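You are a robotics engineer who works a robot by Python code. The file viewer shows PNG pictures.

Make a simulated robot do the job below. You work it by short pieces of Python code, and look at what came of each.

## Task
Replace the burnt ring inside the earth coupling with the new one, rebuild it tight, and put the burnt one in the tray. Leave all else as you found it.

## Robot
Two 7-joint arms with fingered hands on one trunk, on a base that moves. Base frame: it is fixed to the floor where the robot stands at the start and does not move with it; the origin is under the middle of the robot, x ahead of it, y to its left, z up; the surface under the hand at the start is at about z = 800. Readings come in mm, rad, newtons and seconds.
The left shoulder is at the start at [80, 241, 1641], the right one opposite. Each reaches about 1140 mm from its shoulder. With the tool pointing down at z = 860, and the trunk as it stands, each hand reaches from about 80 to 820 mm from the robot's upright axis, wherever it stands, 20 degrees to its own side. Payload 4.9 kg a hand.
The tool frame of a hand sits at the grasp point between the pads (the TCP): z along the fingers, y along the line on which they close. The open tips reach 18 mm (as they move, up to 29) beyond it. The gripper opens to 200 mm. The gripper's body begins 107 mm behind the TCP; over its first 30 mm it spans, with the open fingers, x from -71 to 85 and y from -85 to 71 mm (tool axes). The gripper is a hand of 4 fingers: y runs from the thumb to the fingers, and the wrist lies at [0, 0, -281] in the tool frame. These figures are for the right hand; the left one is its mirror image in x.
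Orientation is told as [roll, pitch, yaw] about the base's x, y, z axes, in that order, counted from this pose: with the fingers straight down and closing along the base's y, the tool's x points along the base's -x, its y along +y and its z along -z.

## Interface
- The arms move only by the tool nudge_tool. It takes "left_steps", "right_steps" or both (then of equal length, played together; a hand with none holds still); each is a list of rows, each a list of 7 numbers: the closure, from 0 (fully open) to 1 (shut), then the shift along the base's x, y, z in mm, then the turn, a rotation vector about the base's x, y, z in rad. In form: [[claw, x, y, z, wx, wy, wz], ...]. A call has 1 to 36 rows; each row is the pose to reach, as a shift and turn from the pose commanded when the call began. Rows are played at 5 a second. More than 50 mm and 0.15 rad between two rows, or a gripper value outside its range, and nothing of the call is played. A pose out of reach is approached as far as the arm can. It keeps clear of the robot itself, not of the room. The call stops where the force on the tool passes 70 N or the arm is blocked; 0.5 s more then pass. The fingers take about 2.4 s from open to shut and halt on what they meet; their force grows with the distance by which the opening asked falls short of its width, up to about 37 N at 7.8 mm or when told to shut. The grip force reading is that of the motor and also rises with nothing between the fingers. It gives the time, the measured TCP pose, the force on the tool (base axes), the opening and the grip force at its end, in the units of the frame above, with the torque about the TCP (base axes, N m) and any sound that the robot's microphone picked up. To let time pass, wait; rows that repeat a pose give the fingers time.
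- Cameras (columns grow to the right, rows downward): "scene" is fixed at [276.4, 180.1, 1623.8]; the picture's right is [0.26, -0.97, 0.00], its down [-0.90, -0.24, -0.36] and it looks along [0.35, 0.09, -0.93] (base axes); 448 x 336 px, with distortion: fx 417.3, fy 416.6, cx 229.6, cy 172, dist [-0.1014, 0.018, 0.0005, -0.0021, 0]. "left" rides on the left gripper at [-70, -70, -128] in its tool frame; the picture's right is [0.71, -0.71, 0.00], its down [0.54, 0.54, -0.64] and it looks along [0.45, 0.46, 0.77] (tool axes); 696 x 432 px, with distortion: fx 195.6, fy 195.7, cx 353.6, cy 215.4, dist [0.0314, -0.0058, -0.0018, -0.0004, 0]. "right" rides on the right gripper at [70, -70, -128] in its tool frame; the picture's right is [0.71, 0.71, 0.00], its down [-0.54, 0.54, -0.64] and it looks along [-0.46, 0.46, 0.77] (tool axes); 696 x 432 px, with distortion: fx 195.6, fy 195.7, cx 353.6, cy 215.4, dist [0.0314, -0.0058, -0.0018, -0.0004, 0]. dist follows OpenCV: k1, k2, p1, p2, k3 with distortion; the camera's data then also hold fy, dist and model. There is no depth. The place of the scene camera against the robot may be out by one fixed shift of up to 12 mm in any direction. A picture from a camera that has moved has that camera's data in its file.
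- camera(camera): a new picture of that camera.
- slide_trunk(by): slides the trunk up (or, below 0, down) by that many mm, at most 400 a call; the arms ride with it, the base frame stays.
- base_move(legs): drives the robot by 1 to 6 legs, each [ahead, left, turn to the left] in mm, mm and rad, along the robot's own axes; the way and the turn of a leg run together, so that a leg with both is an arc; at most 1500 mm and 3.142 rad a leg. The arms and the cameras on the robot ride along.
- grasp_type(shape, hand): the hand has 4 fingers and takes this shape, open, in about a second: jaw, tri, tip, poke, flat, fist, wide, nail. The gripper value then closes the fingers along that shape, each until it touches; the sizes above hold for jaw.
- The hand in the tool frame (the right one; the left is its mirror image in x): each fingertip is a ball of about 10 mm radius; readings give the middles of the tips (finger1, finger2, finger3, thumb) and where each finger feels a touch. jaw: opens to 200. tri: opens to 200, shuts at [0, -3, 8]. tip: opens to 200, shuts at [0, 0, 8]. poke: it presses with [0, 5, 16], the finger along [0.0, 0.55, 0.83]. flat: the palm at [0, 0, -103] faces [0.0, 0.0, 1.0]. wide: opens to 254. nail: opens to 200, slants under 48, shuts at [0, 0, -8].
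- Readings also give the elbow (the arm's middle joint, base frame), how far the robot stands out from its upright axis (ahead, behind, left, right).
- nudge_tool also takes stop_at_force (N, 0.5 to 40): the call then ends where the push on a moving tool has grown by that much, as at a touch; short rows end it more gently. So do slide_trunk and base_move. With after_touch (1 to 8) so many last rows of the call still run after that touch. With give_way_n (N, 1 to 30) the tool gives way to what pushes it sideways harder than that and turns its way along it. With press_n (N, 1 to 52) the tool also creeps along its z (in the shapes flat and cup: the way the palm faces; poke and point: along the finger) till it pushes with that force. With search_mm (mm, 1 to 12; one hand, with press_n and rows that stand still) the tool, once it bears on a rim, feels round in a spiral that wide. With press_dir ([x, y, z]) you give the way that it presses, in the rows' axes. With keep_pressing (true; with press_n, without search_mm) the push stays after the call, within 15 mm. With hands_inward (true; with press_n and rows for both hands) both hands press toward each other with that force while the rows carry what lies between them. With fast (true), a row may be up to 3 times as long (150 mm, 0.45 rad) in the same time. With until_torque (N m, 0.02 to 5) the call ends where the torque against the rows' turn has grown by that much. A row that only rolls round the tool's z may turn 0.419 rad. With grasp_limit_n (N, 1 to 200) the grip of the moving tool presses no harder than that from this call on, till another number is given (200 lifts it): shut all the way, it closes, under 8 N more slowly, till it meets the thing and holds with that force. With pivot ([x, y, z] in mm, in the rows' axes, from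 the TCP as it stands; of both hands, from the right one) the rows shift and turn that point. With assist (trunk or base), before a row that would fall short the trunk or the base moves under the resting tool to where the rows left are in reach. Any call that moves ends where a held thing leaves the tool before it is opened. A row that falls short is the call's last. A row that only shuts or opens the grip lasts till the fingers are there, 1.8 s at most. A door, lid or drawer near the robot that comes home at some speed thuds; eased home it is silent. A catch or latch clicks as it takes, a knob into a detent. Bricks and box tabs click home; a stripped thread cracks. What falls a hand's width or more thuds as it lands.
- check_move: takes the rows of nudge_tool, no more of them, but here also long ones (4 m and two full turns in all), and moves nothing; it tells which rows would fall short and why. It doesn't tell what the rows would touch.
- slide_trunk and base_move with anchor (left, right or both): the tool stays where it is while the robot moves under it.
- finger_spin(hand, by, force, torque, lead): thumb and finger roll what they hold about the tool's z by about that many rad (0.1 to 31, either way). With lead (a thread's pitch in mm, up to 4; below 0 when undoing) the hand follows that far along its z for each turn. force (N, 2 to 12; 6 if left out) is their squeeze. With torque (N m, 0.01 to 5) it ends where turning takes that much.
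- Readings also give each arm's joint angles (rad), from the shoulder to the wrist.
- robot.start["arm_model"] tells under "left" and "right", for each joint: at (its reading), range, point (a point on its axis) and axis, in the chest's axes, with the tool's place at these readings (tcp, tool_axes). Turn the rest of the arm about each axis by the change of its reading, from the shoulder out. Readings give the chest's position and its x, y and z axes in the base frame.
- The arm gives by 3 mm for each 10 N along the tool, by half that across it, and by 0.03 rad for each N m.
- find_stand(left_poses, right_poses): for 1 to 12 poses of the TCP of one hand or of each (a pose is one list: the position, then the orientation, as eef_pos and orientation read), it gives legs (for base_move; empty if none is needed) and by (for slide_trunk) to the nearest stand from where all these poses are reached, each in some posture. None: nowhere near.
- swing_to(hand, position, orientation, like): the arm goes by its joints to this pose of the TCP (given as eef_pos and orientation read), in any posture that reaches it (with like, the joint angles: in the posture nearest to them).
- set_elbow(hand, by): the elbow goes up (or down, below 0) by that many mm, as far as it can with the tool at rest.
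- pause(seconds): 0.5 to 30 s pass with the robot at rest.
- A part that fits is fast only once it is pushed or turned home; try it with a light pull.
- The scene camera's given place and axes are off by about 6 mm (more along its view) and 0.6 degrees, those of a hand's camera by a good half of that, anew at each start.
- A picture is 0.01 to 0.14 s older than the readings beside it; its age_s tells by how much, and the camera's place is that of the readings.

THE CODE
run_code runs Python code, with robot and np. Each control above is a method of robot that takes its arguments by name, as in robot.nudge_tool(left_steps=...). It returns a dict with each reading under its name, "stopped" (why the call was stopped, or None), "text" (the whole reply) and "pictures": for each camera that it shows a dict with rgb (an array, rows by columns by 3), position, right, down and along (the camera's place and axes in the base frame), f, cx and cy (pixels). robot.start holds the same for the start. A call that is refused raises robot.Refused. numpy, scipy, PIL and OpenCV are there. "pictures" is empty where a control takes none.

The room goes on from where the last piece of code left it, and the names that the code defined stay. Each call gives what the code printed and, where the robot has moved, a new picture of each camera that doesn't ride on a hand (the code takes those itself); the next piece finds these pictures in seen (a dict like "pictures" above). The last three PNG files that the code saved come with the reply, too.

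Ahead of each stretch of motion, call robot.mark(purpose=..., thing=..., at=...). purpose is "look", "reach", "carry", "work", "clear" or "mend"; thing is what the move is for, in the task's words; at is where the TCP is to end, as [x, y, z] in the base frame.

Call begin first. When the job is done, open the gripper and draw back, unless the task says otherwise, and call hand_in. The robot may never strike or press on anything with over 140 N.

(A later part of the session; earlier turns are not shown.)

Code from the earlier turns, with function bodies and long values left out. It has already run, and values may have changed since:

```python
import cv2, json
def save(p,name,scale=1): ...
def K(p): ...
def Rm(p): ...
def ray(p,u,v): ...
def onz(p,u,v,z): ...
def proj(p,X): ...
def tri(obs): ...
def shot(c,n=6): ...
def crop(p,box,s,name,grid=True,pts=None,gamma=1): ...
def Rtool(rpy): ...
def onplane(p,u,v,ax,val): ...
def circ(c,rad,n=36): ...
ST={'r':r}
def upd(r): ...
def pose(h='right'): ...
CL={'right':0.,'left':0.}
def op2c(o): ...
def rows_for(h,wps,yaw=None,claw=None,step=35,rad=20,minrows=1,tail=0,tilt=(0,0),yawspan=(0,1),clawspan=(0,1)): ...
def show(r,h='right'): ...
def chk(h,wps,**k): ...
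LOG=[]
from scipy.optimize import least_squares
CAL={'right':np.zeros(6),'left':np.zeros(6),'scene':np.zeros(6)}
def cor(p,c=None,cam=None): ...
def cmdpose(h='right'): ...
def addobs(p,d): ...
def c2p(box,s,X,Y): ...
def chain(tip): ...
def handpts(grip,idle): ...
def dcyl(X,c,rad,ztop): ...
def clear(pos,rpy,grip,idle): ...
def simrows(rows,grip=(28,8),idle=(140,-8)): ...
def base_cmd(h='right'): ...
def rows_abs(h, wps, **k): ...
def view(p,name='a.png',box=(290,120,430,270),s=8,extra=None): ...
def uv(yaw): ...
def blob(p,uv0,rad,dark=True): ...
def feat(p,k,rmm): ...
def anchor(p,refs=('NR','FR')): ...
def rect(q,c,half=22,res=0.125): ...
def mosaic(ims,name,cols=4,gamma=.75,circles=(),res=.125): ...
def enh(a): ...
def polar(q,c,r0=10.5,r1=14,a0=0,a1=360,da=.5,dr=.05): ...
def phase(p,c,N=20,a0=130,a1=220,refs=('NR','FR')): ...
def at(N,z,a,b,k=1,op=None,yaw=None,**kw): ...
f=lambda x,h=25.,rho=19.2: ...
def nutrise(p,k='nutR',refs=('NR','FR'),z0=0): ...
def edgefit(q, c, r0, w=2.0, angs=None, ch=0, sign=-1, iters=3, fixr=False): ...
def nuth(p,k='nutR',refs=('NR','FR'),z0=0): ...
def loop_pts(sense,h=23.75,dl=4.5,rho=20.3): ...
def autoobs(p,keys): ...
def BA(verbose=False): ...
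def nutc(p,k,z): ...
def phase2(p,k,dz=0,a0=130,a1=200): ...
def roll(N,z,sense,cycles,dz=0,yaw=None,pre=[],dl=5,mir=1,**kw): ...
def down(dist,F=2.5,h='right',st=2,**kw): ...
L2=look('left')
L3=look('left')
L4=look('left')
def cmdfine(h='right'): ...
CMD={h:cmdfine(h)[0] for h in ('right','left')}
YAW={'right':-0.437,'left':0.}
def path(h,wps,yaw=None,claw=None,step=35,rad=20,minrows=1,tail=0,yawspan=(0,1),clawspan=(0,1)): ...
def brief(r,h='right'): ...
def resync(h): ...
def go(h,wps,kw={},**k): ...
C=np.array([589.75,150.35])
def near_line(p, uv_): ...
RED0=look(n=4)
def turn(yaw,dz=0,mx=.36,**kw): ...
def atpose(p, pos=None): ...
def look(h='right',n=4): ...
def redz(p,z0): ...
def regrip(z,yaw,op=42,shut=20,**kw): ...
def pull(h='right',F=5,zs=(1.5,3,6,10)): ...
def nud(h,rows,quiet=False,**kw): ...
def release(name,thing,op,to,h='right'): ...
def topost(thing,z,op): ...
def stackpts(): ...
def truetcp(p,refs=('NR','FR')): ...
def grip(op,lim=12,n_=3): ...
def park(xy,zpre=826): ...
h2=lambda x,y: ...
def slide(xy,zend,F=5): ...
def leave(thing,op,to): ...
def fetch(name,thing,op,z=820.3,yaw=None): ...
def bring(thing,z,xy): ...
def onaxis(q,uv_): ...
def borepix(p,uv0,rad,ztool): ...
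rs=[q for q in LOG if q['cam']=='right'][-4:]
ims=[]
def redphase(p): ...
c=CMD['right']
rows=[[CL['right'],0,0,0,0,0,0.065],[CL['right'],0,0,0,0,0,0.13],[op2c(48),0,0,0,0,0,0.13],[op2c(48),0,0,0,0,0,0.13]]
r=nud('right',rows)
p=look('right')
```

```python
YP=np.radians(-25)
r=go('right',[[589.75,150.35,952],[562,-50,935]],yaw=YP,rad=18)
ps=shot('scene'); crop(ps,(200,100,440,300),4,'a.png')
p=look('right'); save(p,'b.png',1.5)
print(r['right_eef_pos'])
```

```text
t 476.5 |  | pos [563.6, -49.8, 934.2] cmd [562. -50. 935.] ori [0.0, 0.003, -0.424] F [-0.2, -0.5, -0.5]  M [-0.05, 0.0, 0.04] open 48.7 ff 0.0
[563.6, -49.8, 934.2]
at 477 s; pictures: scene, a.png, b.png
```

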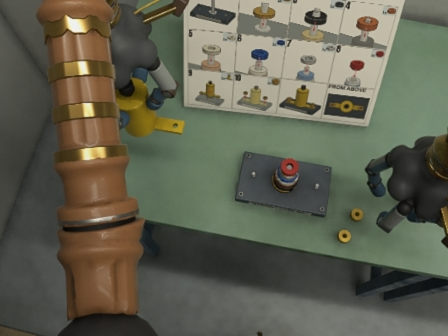

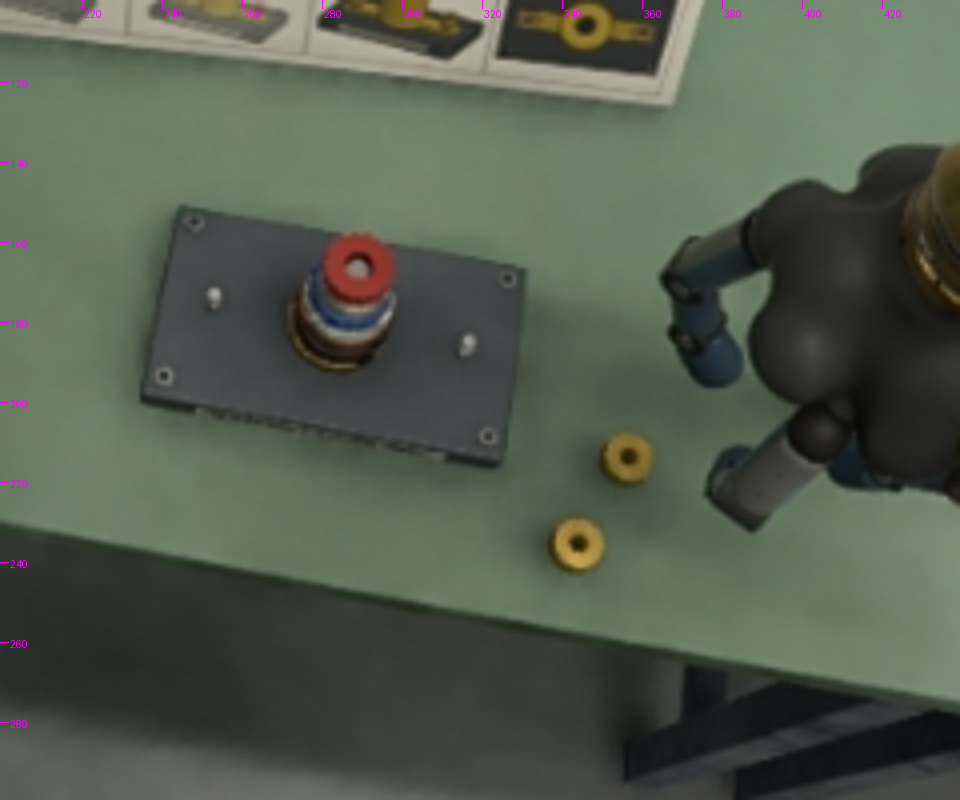

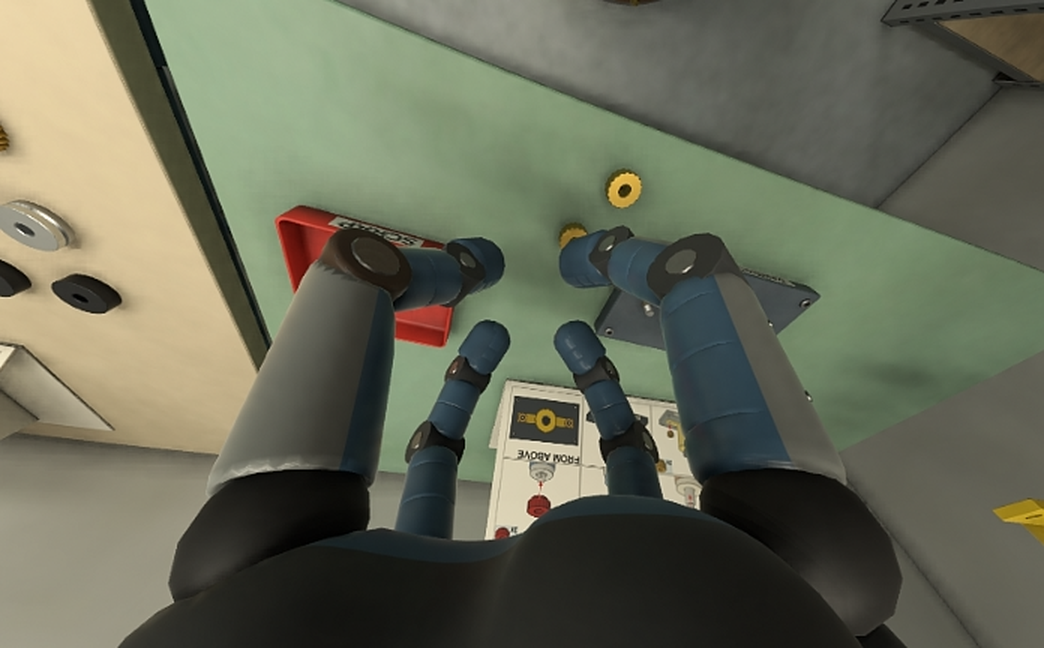

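```python
robot.mark(purpose="carry",thing="cover of the earth coupling",at=[589.7,149.3,912])
upd(robot.grasp_type(shape='tip',hand='right')); CL['right']=0
COV=np.array([589.74,149.29,911.95])
rl=path('left',[[589.74,149.29,1058],[589.74,149.29,1014]],rad=25,step=32,tail=1)
n_=len(rl); rr=[[float(op2c(38)*min(1,(i+1)/8)),0,0,0,0,0,0] for i in range(n_)]
r=upd(robot.nudge_tool(left_steps=rl,right_steps=rr)); print(n_,r['stopped'])
CMD['left']=CMD['left']+np.array(rl[-1][1:4]); CL['right']=rr[-1][0]
brief(r,'left'); brief(r,'right'); print(cmdfine('left')[0])
pl=look('left'); save(pl,'a.png',1.6); crop(pl,(230,40,500,300),4,'b.png'); crop(L4,(230,40,500,300),4,'c.png')
```

```text
14 None
t 480.7 |  | pos [589.7, 149.3, 1014.4] cmd [ 589.74  149.29 1014.  ] ori [0.0, 0.002, 0.001] F [-0.4, -0.4, -2.2]  M [0.03, 0.03, -0.02] open 59.5 ff 17.7
    touch [[-31.1, -0.7, 7.1], [1.8, 30.7, 7.0], [30.0, -0.5, 7.7], [-1.0, -30.4, 7.1]]
t 480.7 |  | pos [564.0, -51.2, 934.7] cmd [562. -50. 935.] ori [0.0, 0.003, -0.424] F [0.1, 0.4, -0.2]  M [-0.04, -0.01, -0.01] open 39.3 ff 0.0
[ 589.71  149.42 1013.98]
at 481 s; pictures: scene, a.png, b.png, c.png
```

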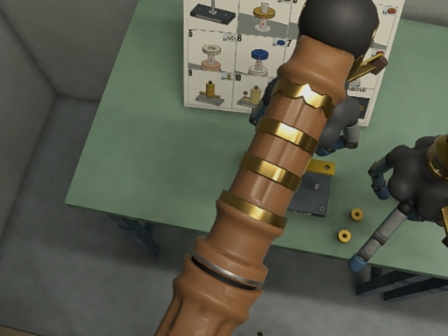

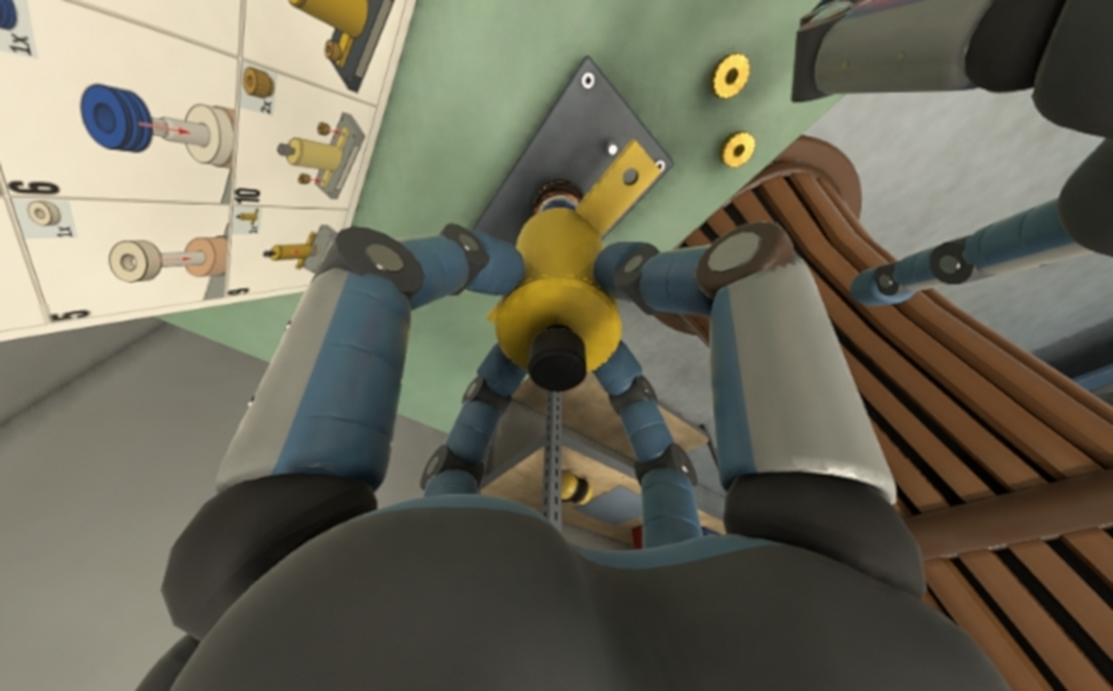

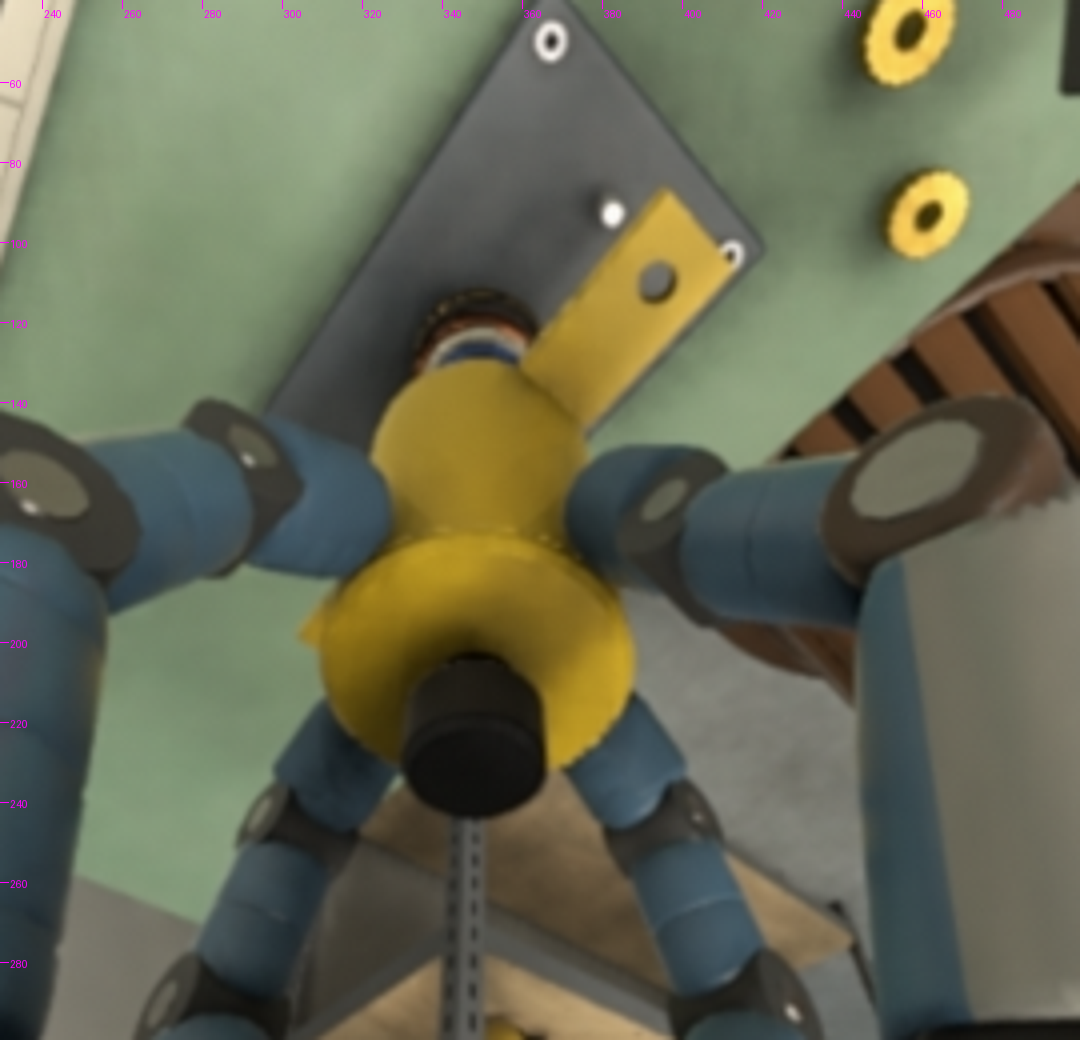

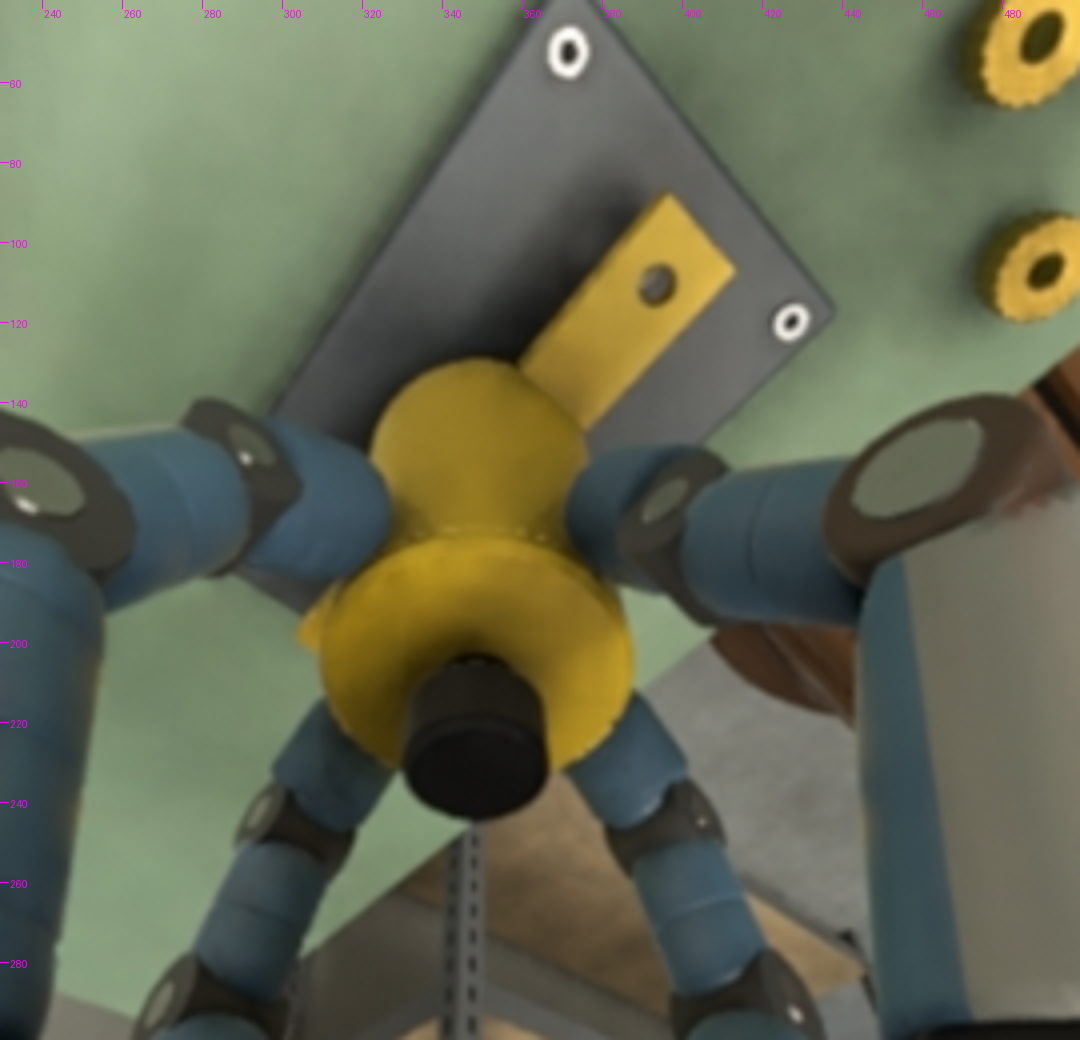

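```python
print(L4['cmd'],L4['tcp'],L4['ori'],L3['cmd'],L3['tcp'],L3['ori'])
rows=[[CL['left'],0,0,-z,0,0,0] for z in np.linspace(0,1014-935.95,17)[1:]]
r=nud('left',rows,stop_at_force=4)
pl=look('left',6); box=(340,35,450,140)
crop(pl,box,8,'a.png'); crop(L4,box,8,'b.png')
```

```text
Traceback (most recent call last):
  File "code101", line 1, in <module>
    print(L4['cmd'],L4['tcp'],L4['ori'],L3['cmd'],L3['tcp'],L3['ori'])
          ~~^^^^^^^
KeyError: 'cmd'
at 481 s; pictures: none, as the robot has not moved
```

```python
print([ (k,L4[k]) for k in L4 if k not in('rgb',)])
rows=[[CL['left'],0,0,-float(z),0,0,0] for z in np.linspace(0,1014-935.95,17)[1:]]
r=nud('left',rows,stop_at_force=4)
pl=look('left',6); box=(340,35,450,140)
print(pl['position'],L4['position'],L3['position'])
crop(pl,box,8,'a.png'); crop(L4,box,8,'b.png')
```

```text
[('position', array([ 659.8,   78.5, 1065. ])), ('right', array([-0.71, -0.71,  0.  ])), ('down', array([-0.54,  0.54,  0.64])), ('along', array([-0.46,  0.45, -0.77])), ('f', 195.6), ('cx', 353.6), ('cy', 215.4), ('fy', 195.7), ('dist', array([ 0.03, -0.01, -0.  , -0.  ,  0.  ])), ('model', 'radial'), ('age_s', 0.027), ('tcp', array([589.6, 149. , 935.9])), ('ori', array([0., 0., 0.])), ('tips', array([[-38.4,  -0.4,   7.4],
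       [  0. ,  37.4,   6.8],
       [ 36.8,  -0.8,   6.6],
       [  0.5, -37.4,   7. ]])), ('cam', 'left')]
t 484.4 |  | pos [589.5, 149.8, 936.8] cmd [589.74 149.29 935.95] ori [0.0, 0.002, 0.001] F [-0.3, 0.2, -2.3]  M [-0.01, 0.06, -0.01] open 59.5 ff 18.8
    touch [[-30.5, -1.5, 6.8], [0.6, 31.2, 6.6], [30.5, -0.1, 6.9], [-0.7, -29.5, 6.5]]
[ 658.9   79.8 1065.3] [ 659.8   78.5 1065. ] [ 660.    78.9 1040.1]
at 484 s; pictures: scene, a.png, b.png
```

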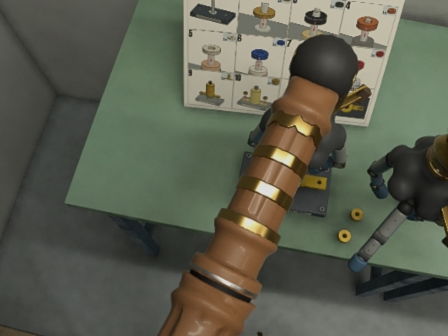

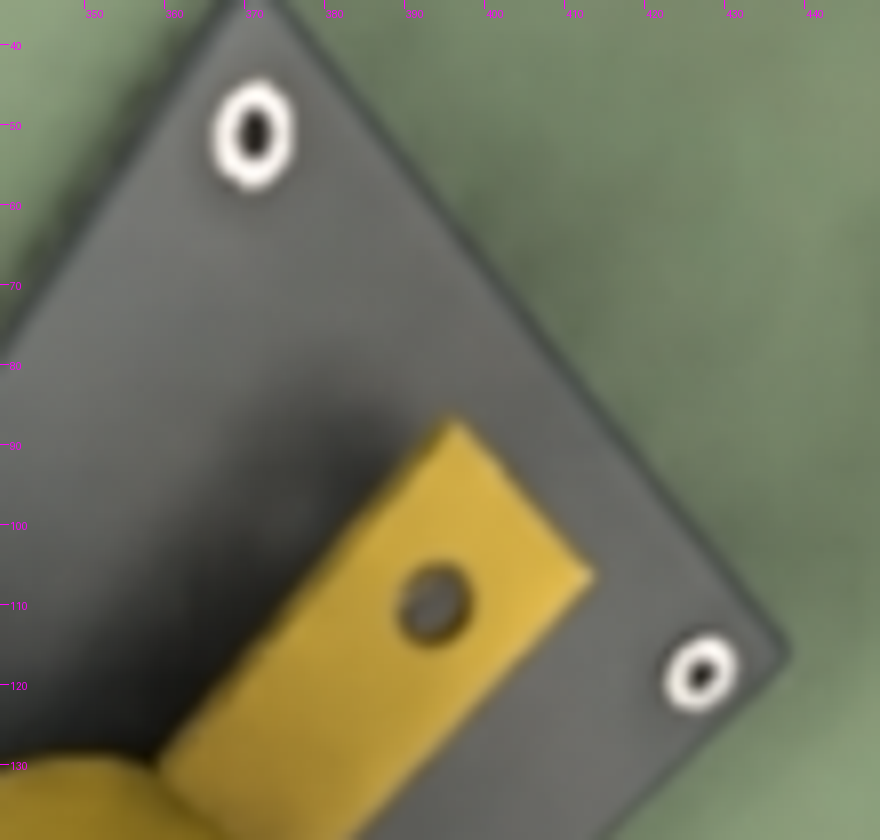

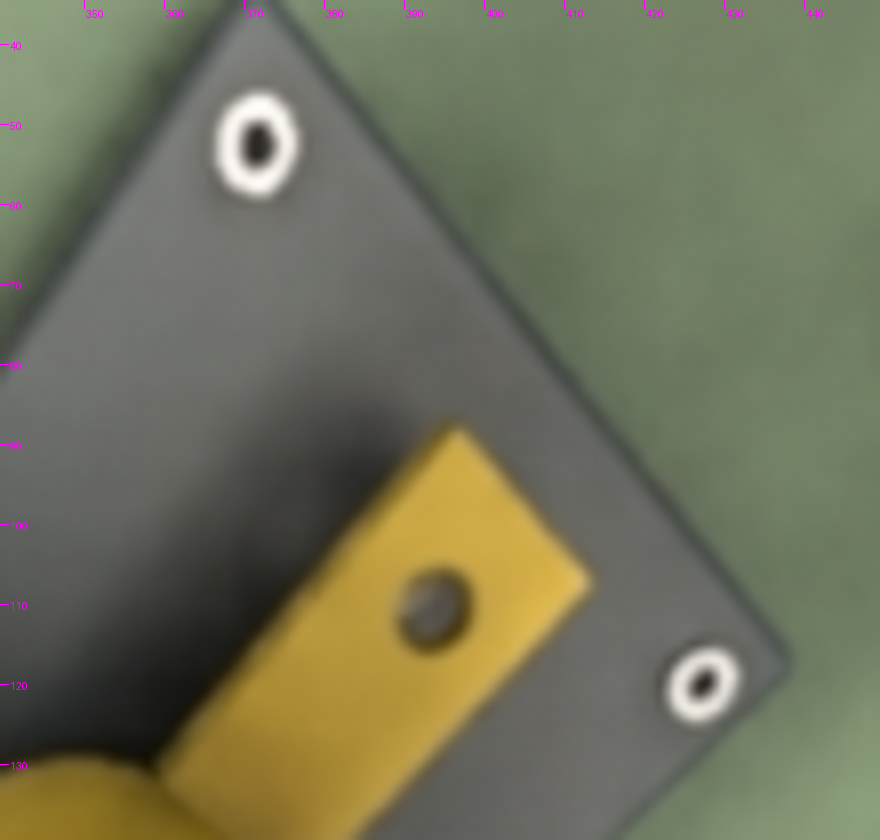

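```python
zs=[2,4,6,8,10,13,16,19,21,23,24.5,26,27]
rows=[[CL['left'],.4*min(1,z/4),-.5*min(1,z/4),-float(z),0,0,0] for z in zs]
r=nud('left',rows,stop_at_force=4.5)
pl=look('left',6); crop(pl,box,8,'a.png'); crop(L3,box,8,'b.png'); print(pl['position'],L3['position'])
```

```text
t 486.9 | stopped in row 10 (left hand): the force on the tool changed by as much as was asked; the  | pos [589.9, 149.3, 918.2] cmd [590.11 148.82 918.28] ori [0.001, 0.002, 0.001] F [-0.1, 0.3, -0.5]  M [0.02, -0.02, 0.0] open 59.7 ff 17.9
    touch [[-30.9, -0.6, 6.6], [1.1, 31.1, 7.2], [29.7, 0.5, 7.2], [-1.1, -29.9, 7.2]]
[ 659.3   78.9 1047.2] [ 660.    78.9 1040.1]
at 487 s; pictures: scene, a.png, b.png
```

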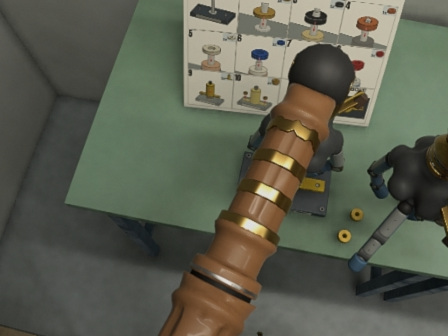

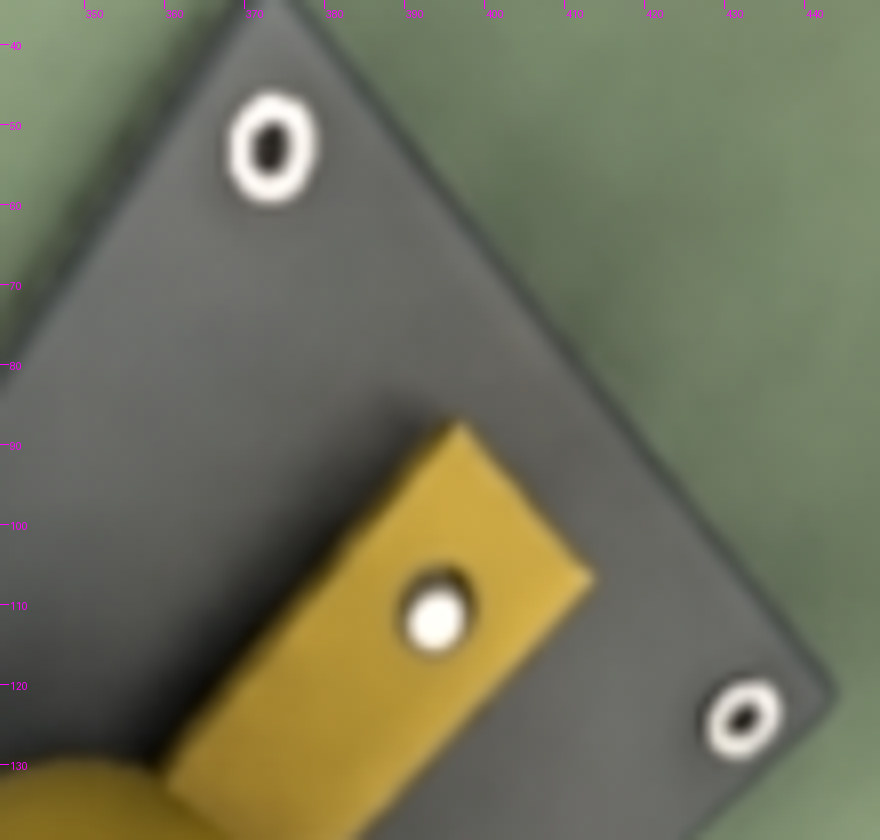

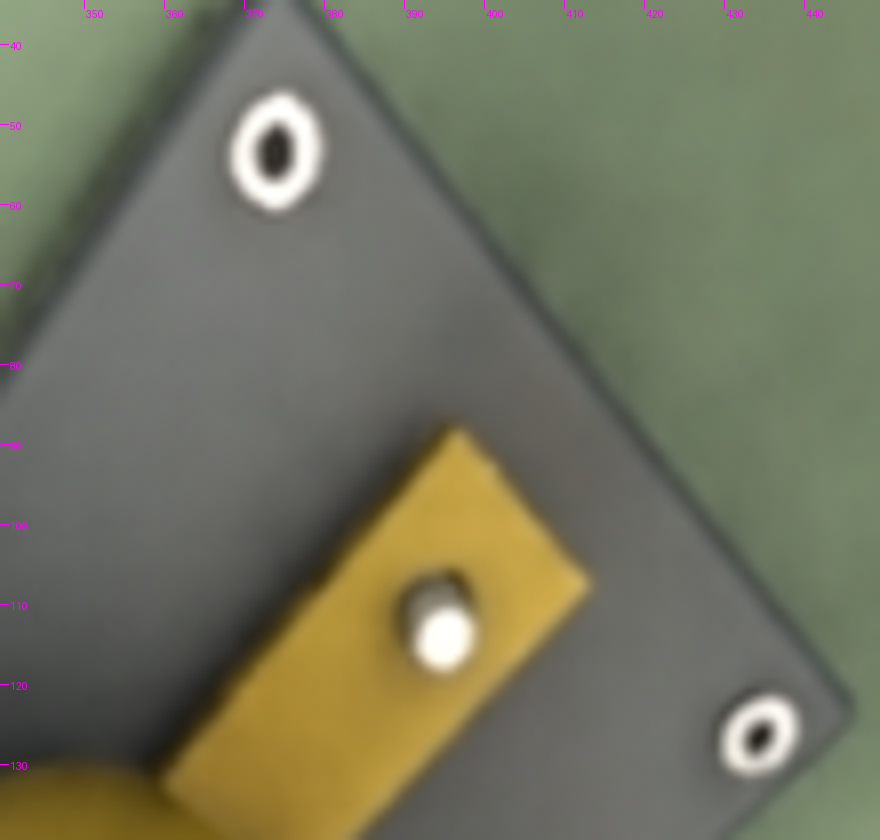

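```python
pr=look('right',8); save(pr,'a.png',1.6)
u,v=proj(cor(pr),np.array([[589.7,150.3,830]]))[0]; print(u,v)
u,v=int(u),int(v); crop(pr,(max(u-70,0),v-50,min(u+70,696),v+60),8,'b.png',gamma=.7)
print(CAL.keys()); print(ST['r']['text'][:1200])
crop(pl,(280,100,420,220),8,'c.png',gamma=.7)
```

```text
470.4394941864846 214.00932621283445
dict_keys(['right', 'left', 'scene'])
t: 486.9
left_eef_pos: [589.9, 149.3, 918.2]
left_orientation: [0.001, 0.002, 0.001]
left_contact_force: [-0.1, 0.3, -0.5]
left_moment: [0.02, -0.02, 0.0]
left_opening: 59.7
left_finger_force: 17.9
left_shape: jaw
left_fingertips: [[-38.4, -0.4, 7.4], [-0.4, 38.4, 7.0], [37.1, 0.3, 6.9], [0.5, -37.4, 7.0]]
left_touch: [[-30.9, -0.6, 6.6], [1.1, 31.1, 7.2], [29.7, 0.5, 7.2], [-1.1, -29.9, 7.2]]
left_joint angles: [-0.106, 0.133, -0.084, 1.536, 0.01, -1.667, 1.761]
left_elbow: [180.3, 225.1, 1203.8]
right_eef_pos: [564.2, -51.1, 934.7]
right_orientation: [0.0, 0.003, -0.424]
right_contact_force: [0.0, -0.2, -0.4]
right_moment: [-0.05, 0.01, 0.03]
right_opening: 37.8
right_finger_force: 0.1
right_shape: tip
right_fingertips: [[146.7, -0.7, -13.8], [0.5, 28.6, 7.7], [-144.3, -0.3, -11.3], [-0.2, -29.3, 8.3]]
right_joint angles: [-0.093, 0.141, -0.323, 1.573, 0.047, -1.703, -0.73]
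right_elbow: [177.7, -219.8, 1203.6]
left joints allow a turn about the tool's z of: [4.887, -1.222]
trunk travel left (down, up): [-658.0, 182.0]
robot x, y, heading: [-2.3, -1.8, 0.003]
stands out: [712.0, 300.0, 328.0, 326.0]
chest position: [5.2, 1.4, 1640.4]
chest axes: [[1.0, 0.0, -0.0035], [0.0, 1.0, -0
at 487 s; pictures: a.png, b.png, c.png
```

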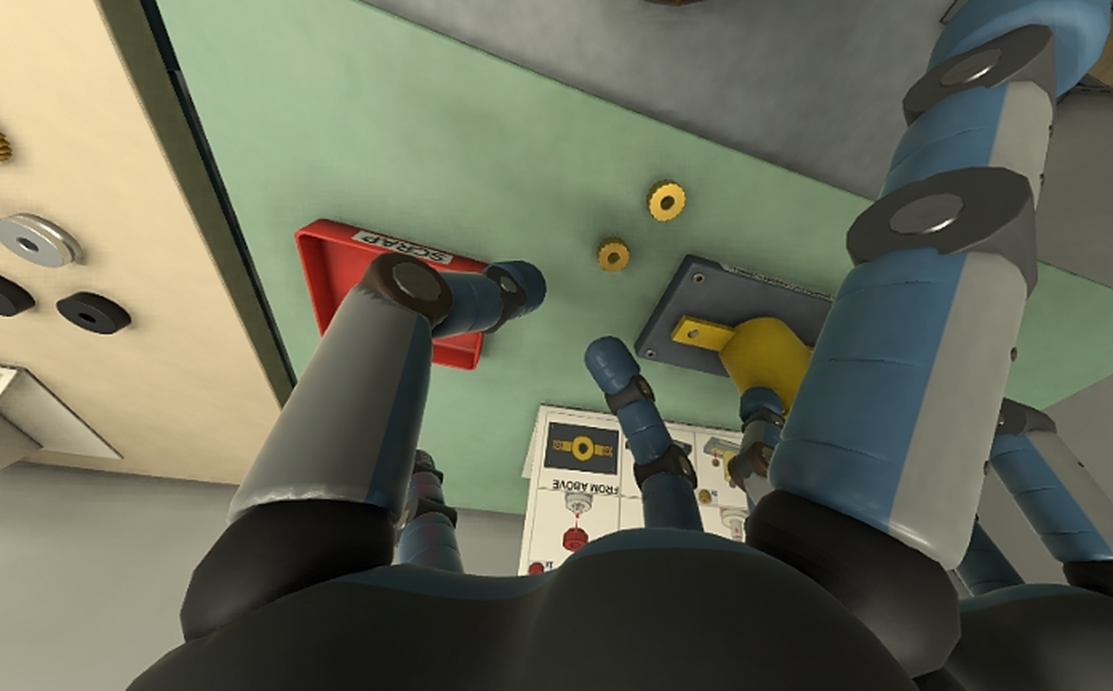

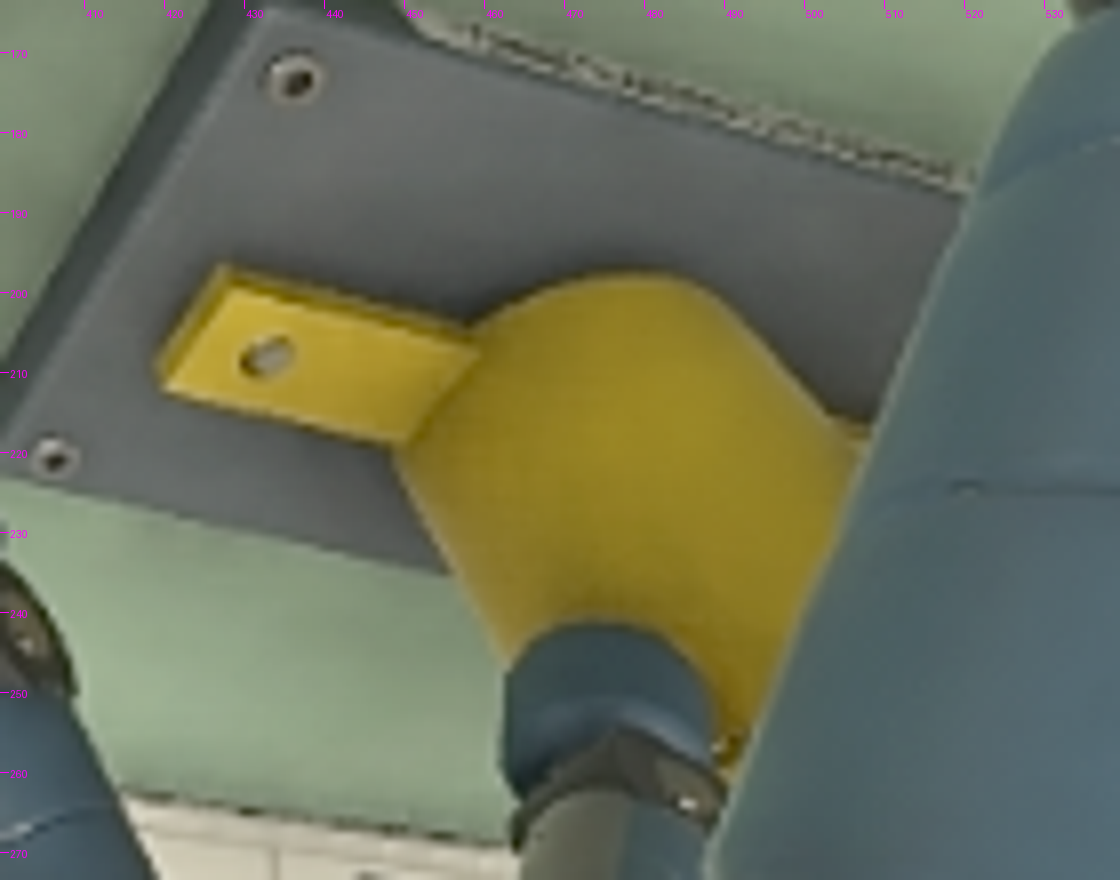

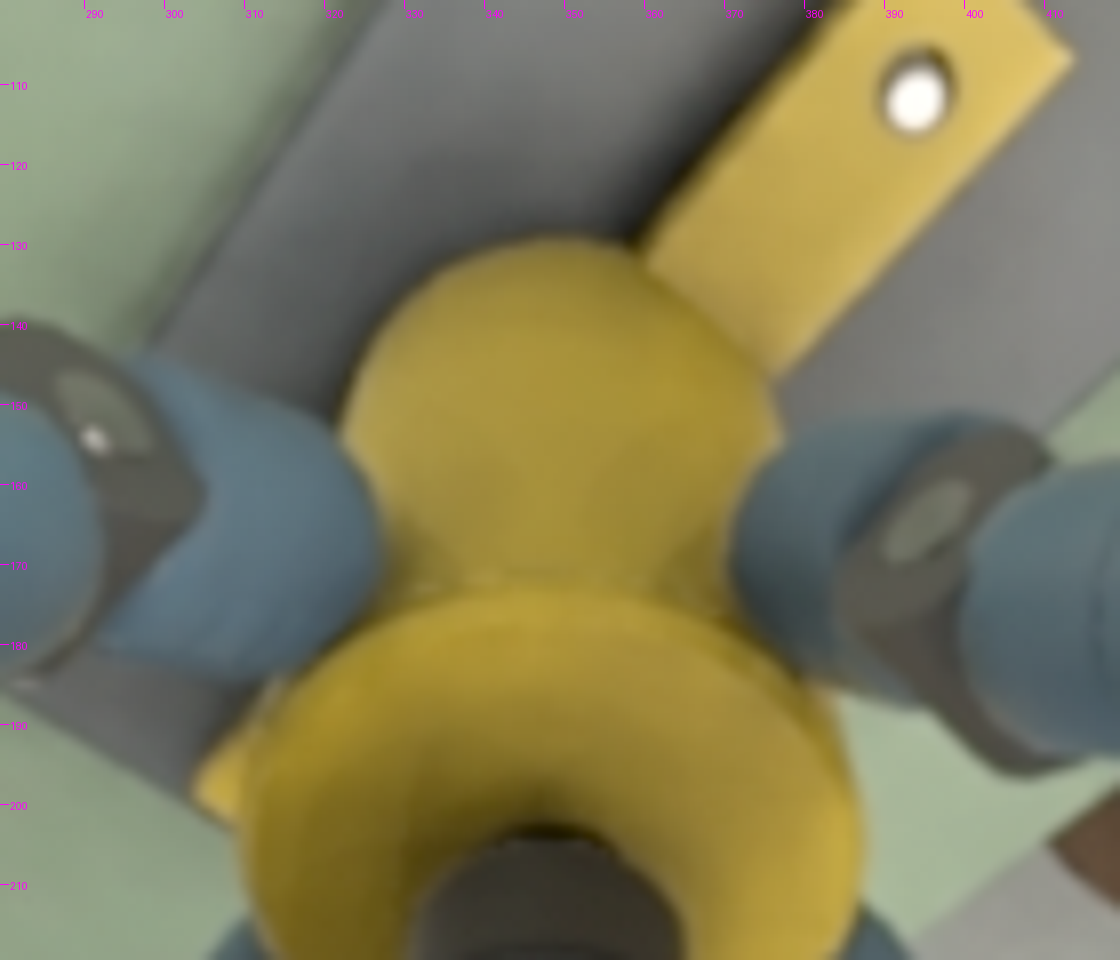

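```python
def match(pa,pb,uv_,w=6,guess=(0,0),mask=None):
    # sub-pixel shift of the patch at uv_ in pa, found in pb (yellowness channel)
    def ch(p): 
        a=p['rgb'].astype(np.float32); return cv2.GaussianBlur((a[...,0]+a[...,1])/2-a[...,2]+.3*a.mean(2),(0,0),.6)
    A,B=ch(pa),ch(pb); gx,gy=np.meshgrid(np.arange(-w,w+1.),np.arange(-w,w+1.))
    ta=cv2.remap(A,(uv_[0]+gx).astype(np.float32),(uv_[1]+gy).astype(np.float32),cv2.INTER_CUBIC)
    from scipy.ndimage import map_coordinates
    def f(x):
        tb=map_coordinates(B,[uv_[1]+gy+x[1],uv_[0]+gx+x[0]],order=3); return (tb*x[2]+x[3]-ta).ravel()
    s=least_squares(f,[guess[0],guess[1],1,0],diff_step=None,x_scale=[1,1,.1,10]); return np.array(uv_)+s.x[:2]
F={'c1':((396.3,87.5),828,5),'c2':((412.8,106.7),828,5),'junc':((360,132),824,4),'lear':((304.5,198),828,4),'knob':((348,230),943,17)}
ref=L3
for nm,p in [('L2',L2),('L3',L3),('L4',L4),('now',pl)]:
    q=anchor(p); dz=p['tcp'][2]-L3['tcp'][2] if nm in('L4','now') else 0
    print(nm,'tcp',p['tcp'],'cam',q['position'].round(2),'dz',round(dz,1))
    for k,(u0,z,w) in F.items():
        m=match(ref,p,u0,w); print('   ',k,m.round(2),onz(q,*m,z+dz).round(2))
crop(L2,(280,70,430,250),6,'a.png',gamma=.8); crop(L3,(280,70,430,250),6,'b.png',gamma=.8); crop(pl,(280,70,430,250),6,'c.png',gamma=.8)
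```

```text
L2 tcp [590.3 148.2 913.2] cam [ 661.72   79.95 1045.32] dz 0
    c1 [396.13  87.49] [613.11  71.64 828.  ]
    c2 [412.8 106.7] [588.8   69.33 828.  ]
    junc [360.   131.76] [607.21 123.01 824.  ]
    lear [304.54 197.61] [598.47 233.89 828.  ]
    knob [347.68 228.38] [593.72 152.27 943.  ]
L3 tcp [589.3 148.7 911. ] cam [ 658.86   78.59 1039.38] dz 0
    c1 [396.33  87.48] [611.01  70.29 828.  ]
    c2 [412.79 106.66] [587.47  68.48 828.  ]
    junc [360. 132.] [605.9  120.63 824.  ]
    lear [304.5 198. ] [598.87 228.67 828.  ]
    knob [348. 230.] [594.47 148.12 943.  ]
L4 tcp [589.6 149.  935.9] cam [ 661.27   79.2  1068.69] dz 24.9
    c1 [396.23  87.33] [612.97  70.49 852.9 ]
    c2 [412.78 106.27] [589.11  68.24 852.9 ]
    junc [360.01 131.07] [607.79 121.15 848.9 ]
    lear [304.51 197.91] [598.86 231.99 852.9 ]
    knob [347.91 230.08] [593.35 151.45 967.9 ]
now tcp [589.9 149.3 918.2] cam [ 658.29   78.77 1046.66] dz 7.2
    c1 [396.31  87.18] [610.99  70.   835.2 ]
    c2 [412.9  106.06] [587.62  67.83 835.2 ]
    junc [360.04 131.61] [605.67 120.13 831.2 ]
    lear [304.54 197.94] [597.81 228.27 835.2 ]
    knob [348. 230.] [593.68 147.87 950.2 ]
at 487 s; pictures: a.png, b.png, c.png
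```

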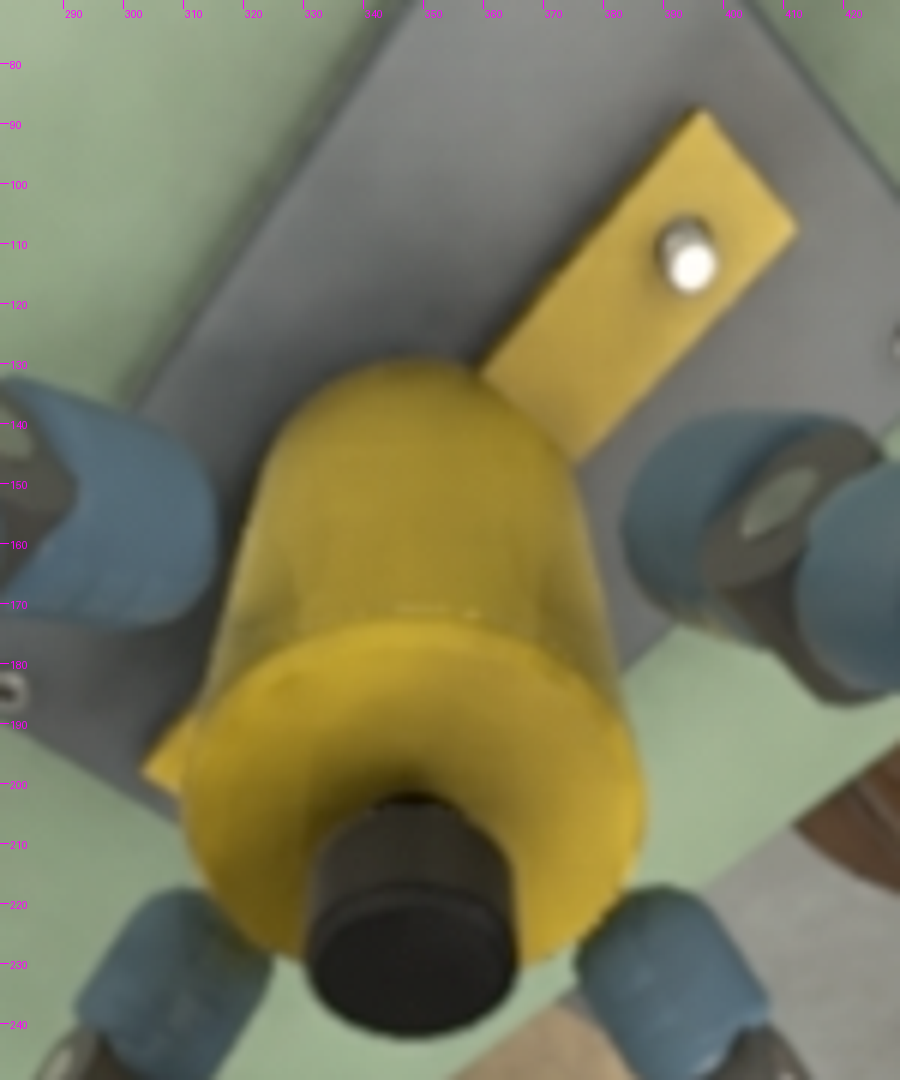

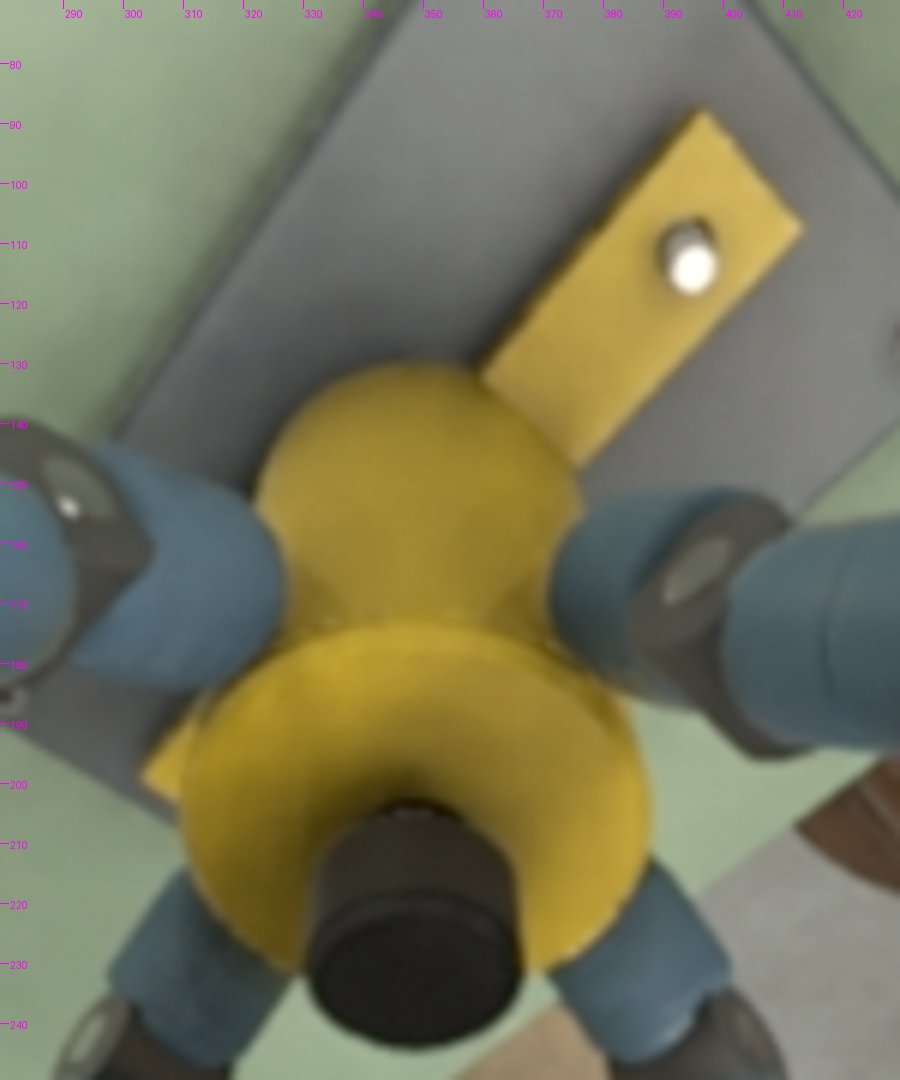

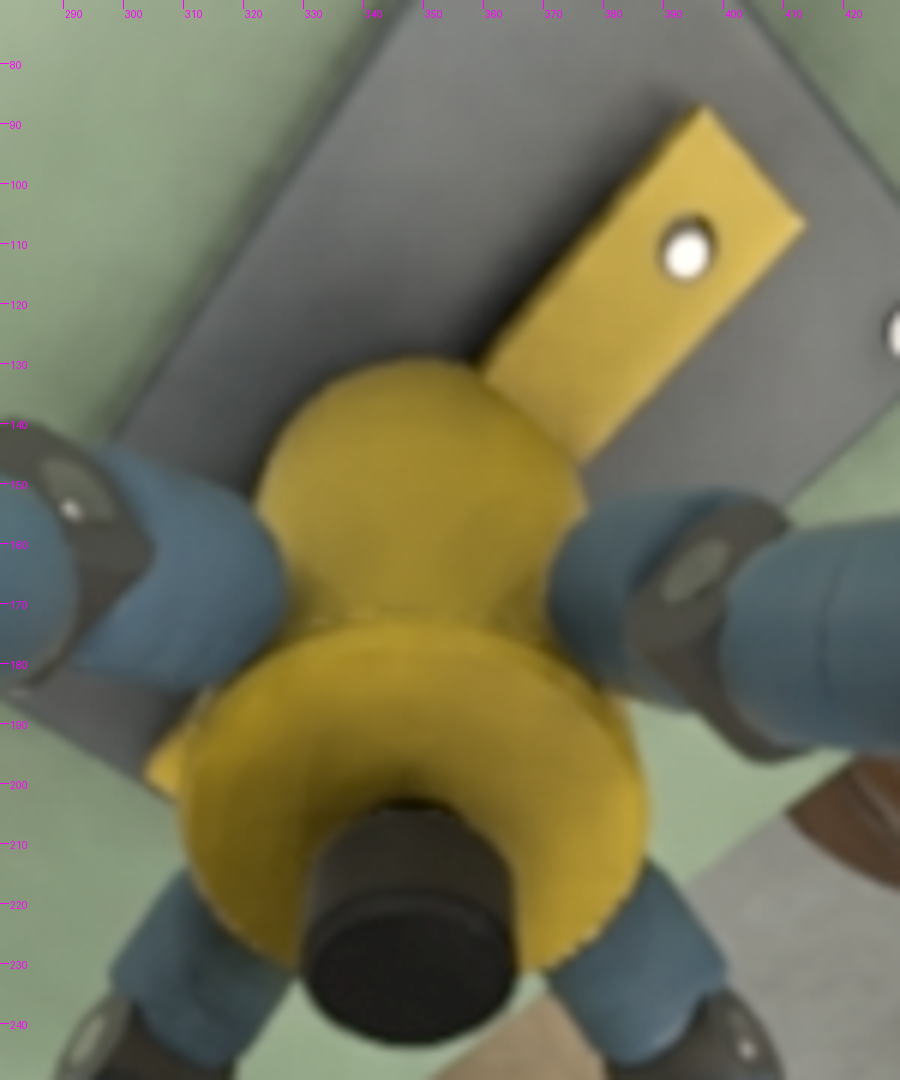

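```python
rows=[[CL['left'],-.1,1.1,0.3,0,0,0],[CL['left'],-.1,1.1,0,0,0,0]]+[[CL['left'],-.1,1.1,-float(z),0,0,0] for z in (1,2,3.5,5,6.5,7.5,8.5)]
r=nud('left',rows,stop_at_force=4)
pl2=look('left',6); crop(pl2,box,8,'a.png'); crop(pl2,(280,70,430,250),6,'c.png',gamma=.8)
```

```text
t 488.9 |  | pos [590.5, 149.7, 911.5] cmd [590.01 149.92 909.78] ori [0.0, 0.003, 0.001] F [-1.2, 1.2, -0.3]  M [-0.01, -0.03, -0.05] open 59.7 ff 18.1
    touch [[-30.8, -1.3, 6.8], [1.1, 31.8, 6.4], [30.1, -0.1, 7.0], [-1.0, -28.8, 7.2]]
at 489 s; pictures: scene, a.png, c.png
```

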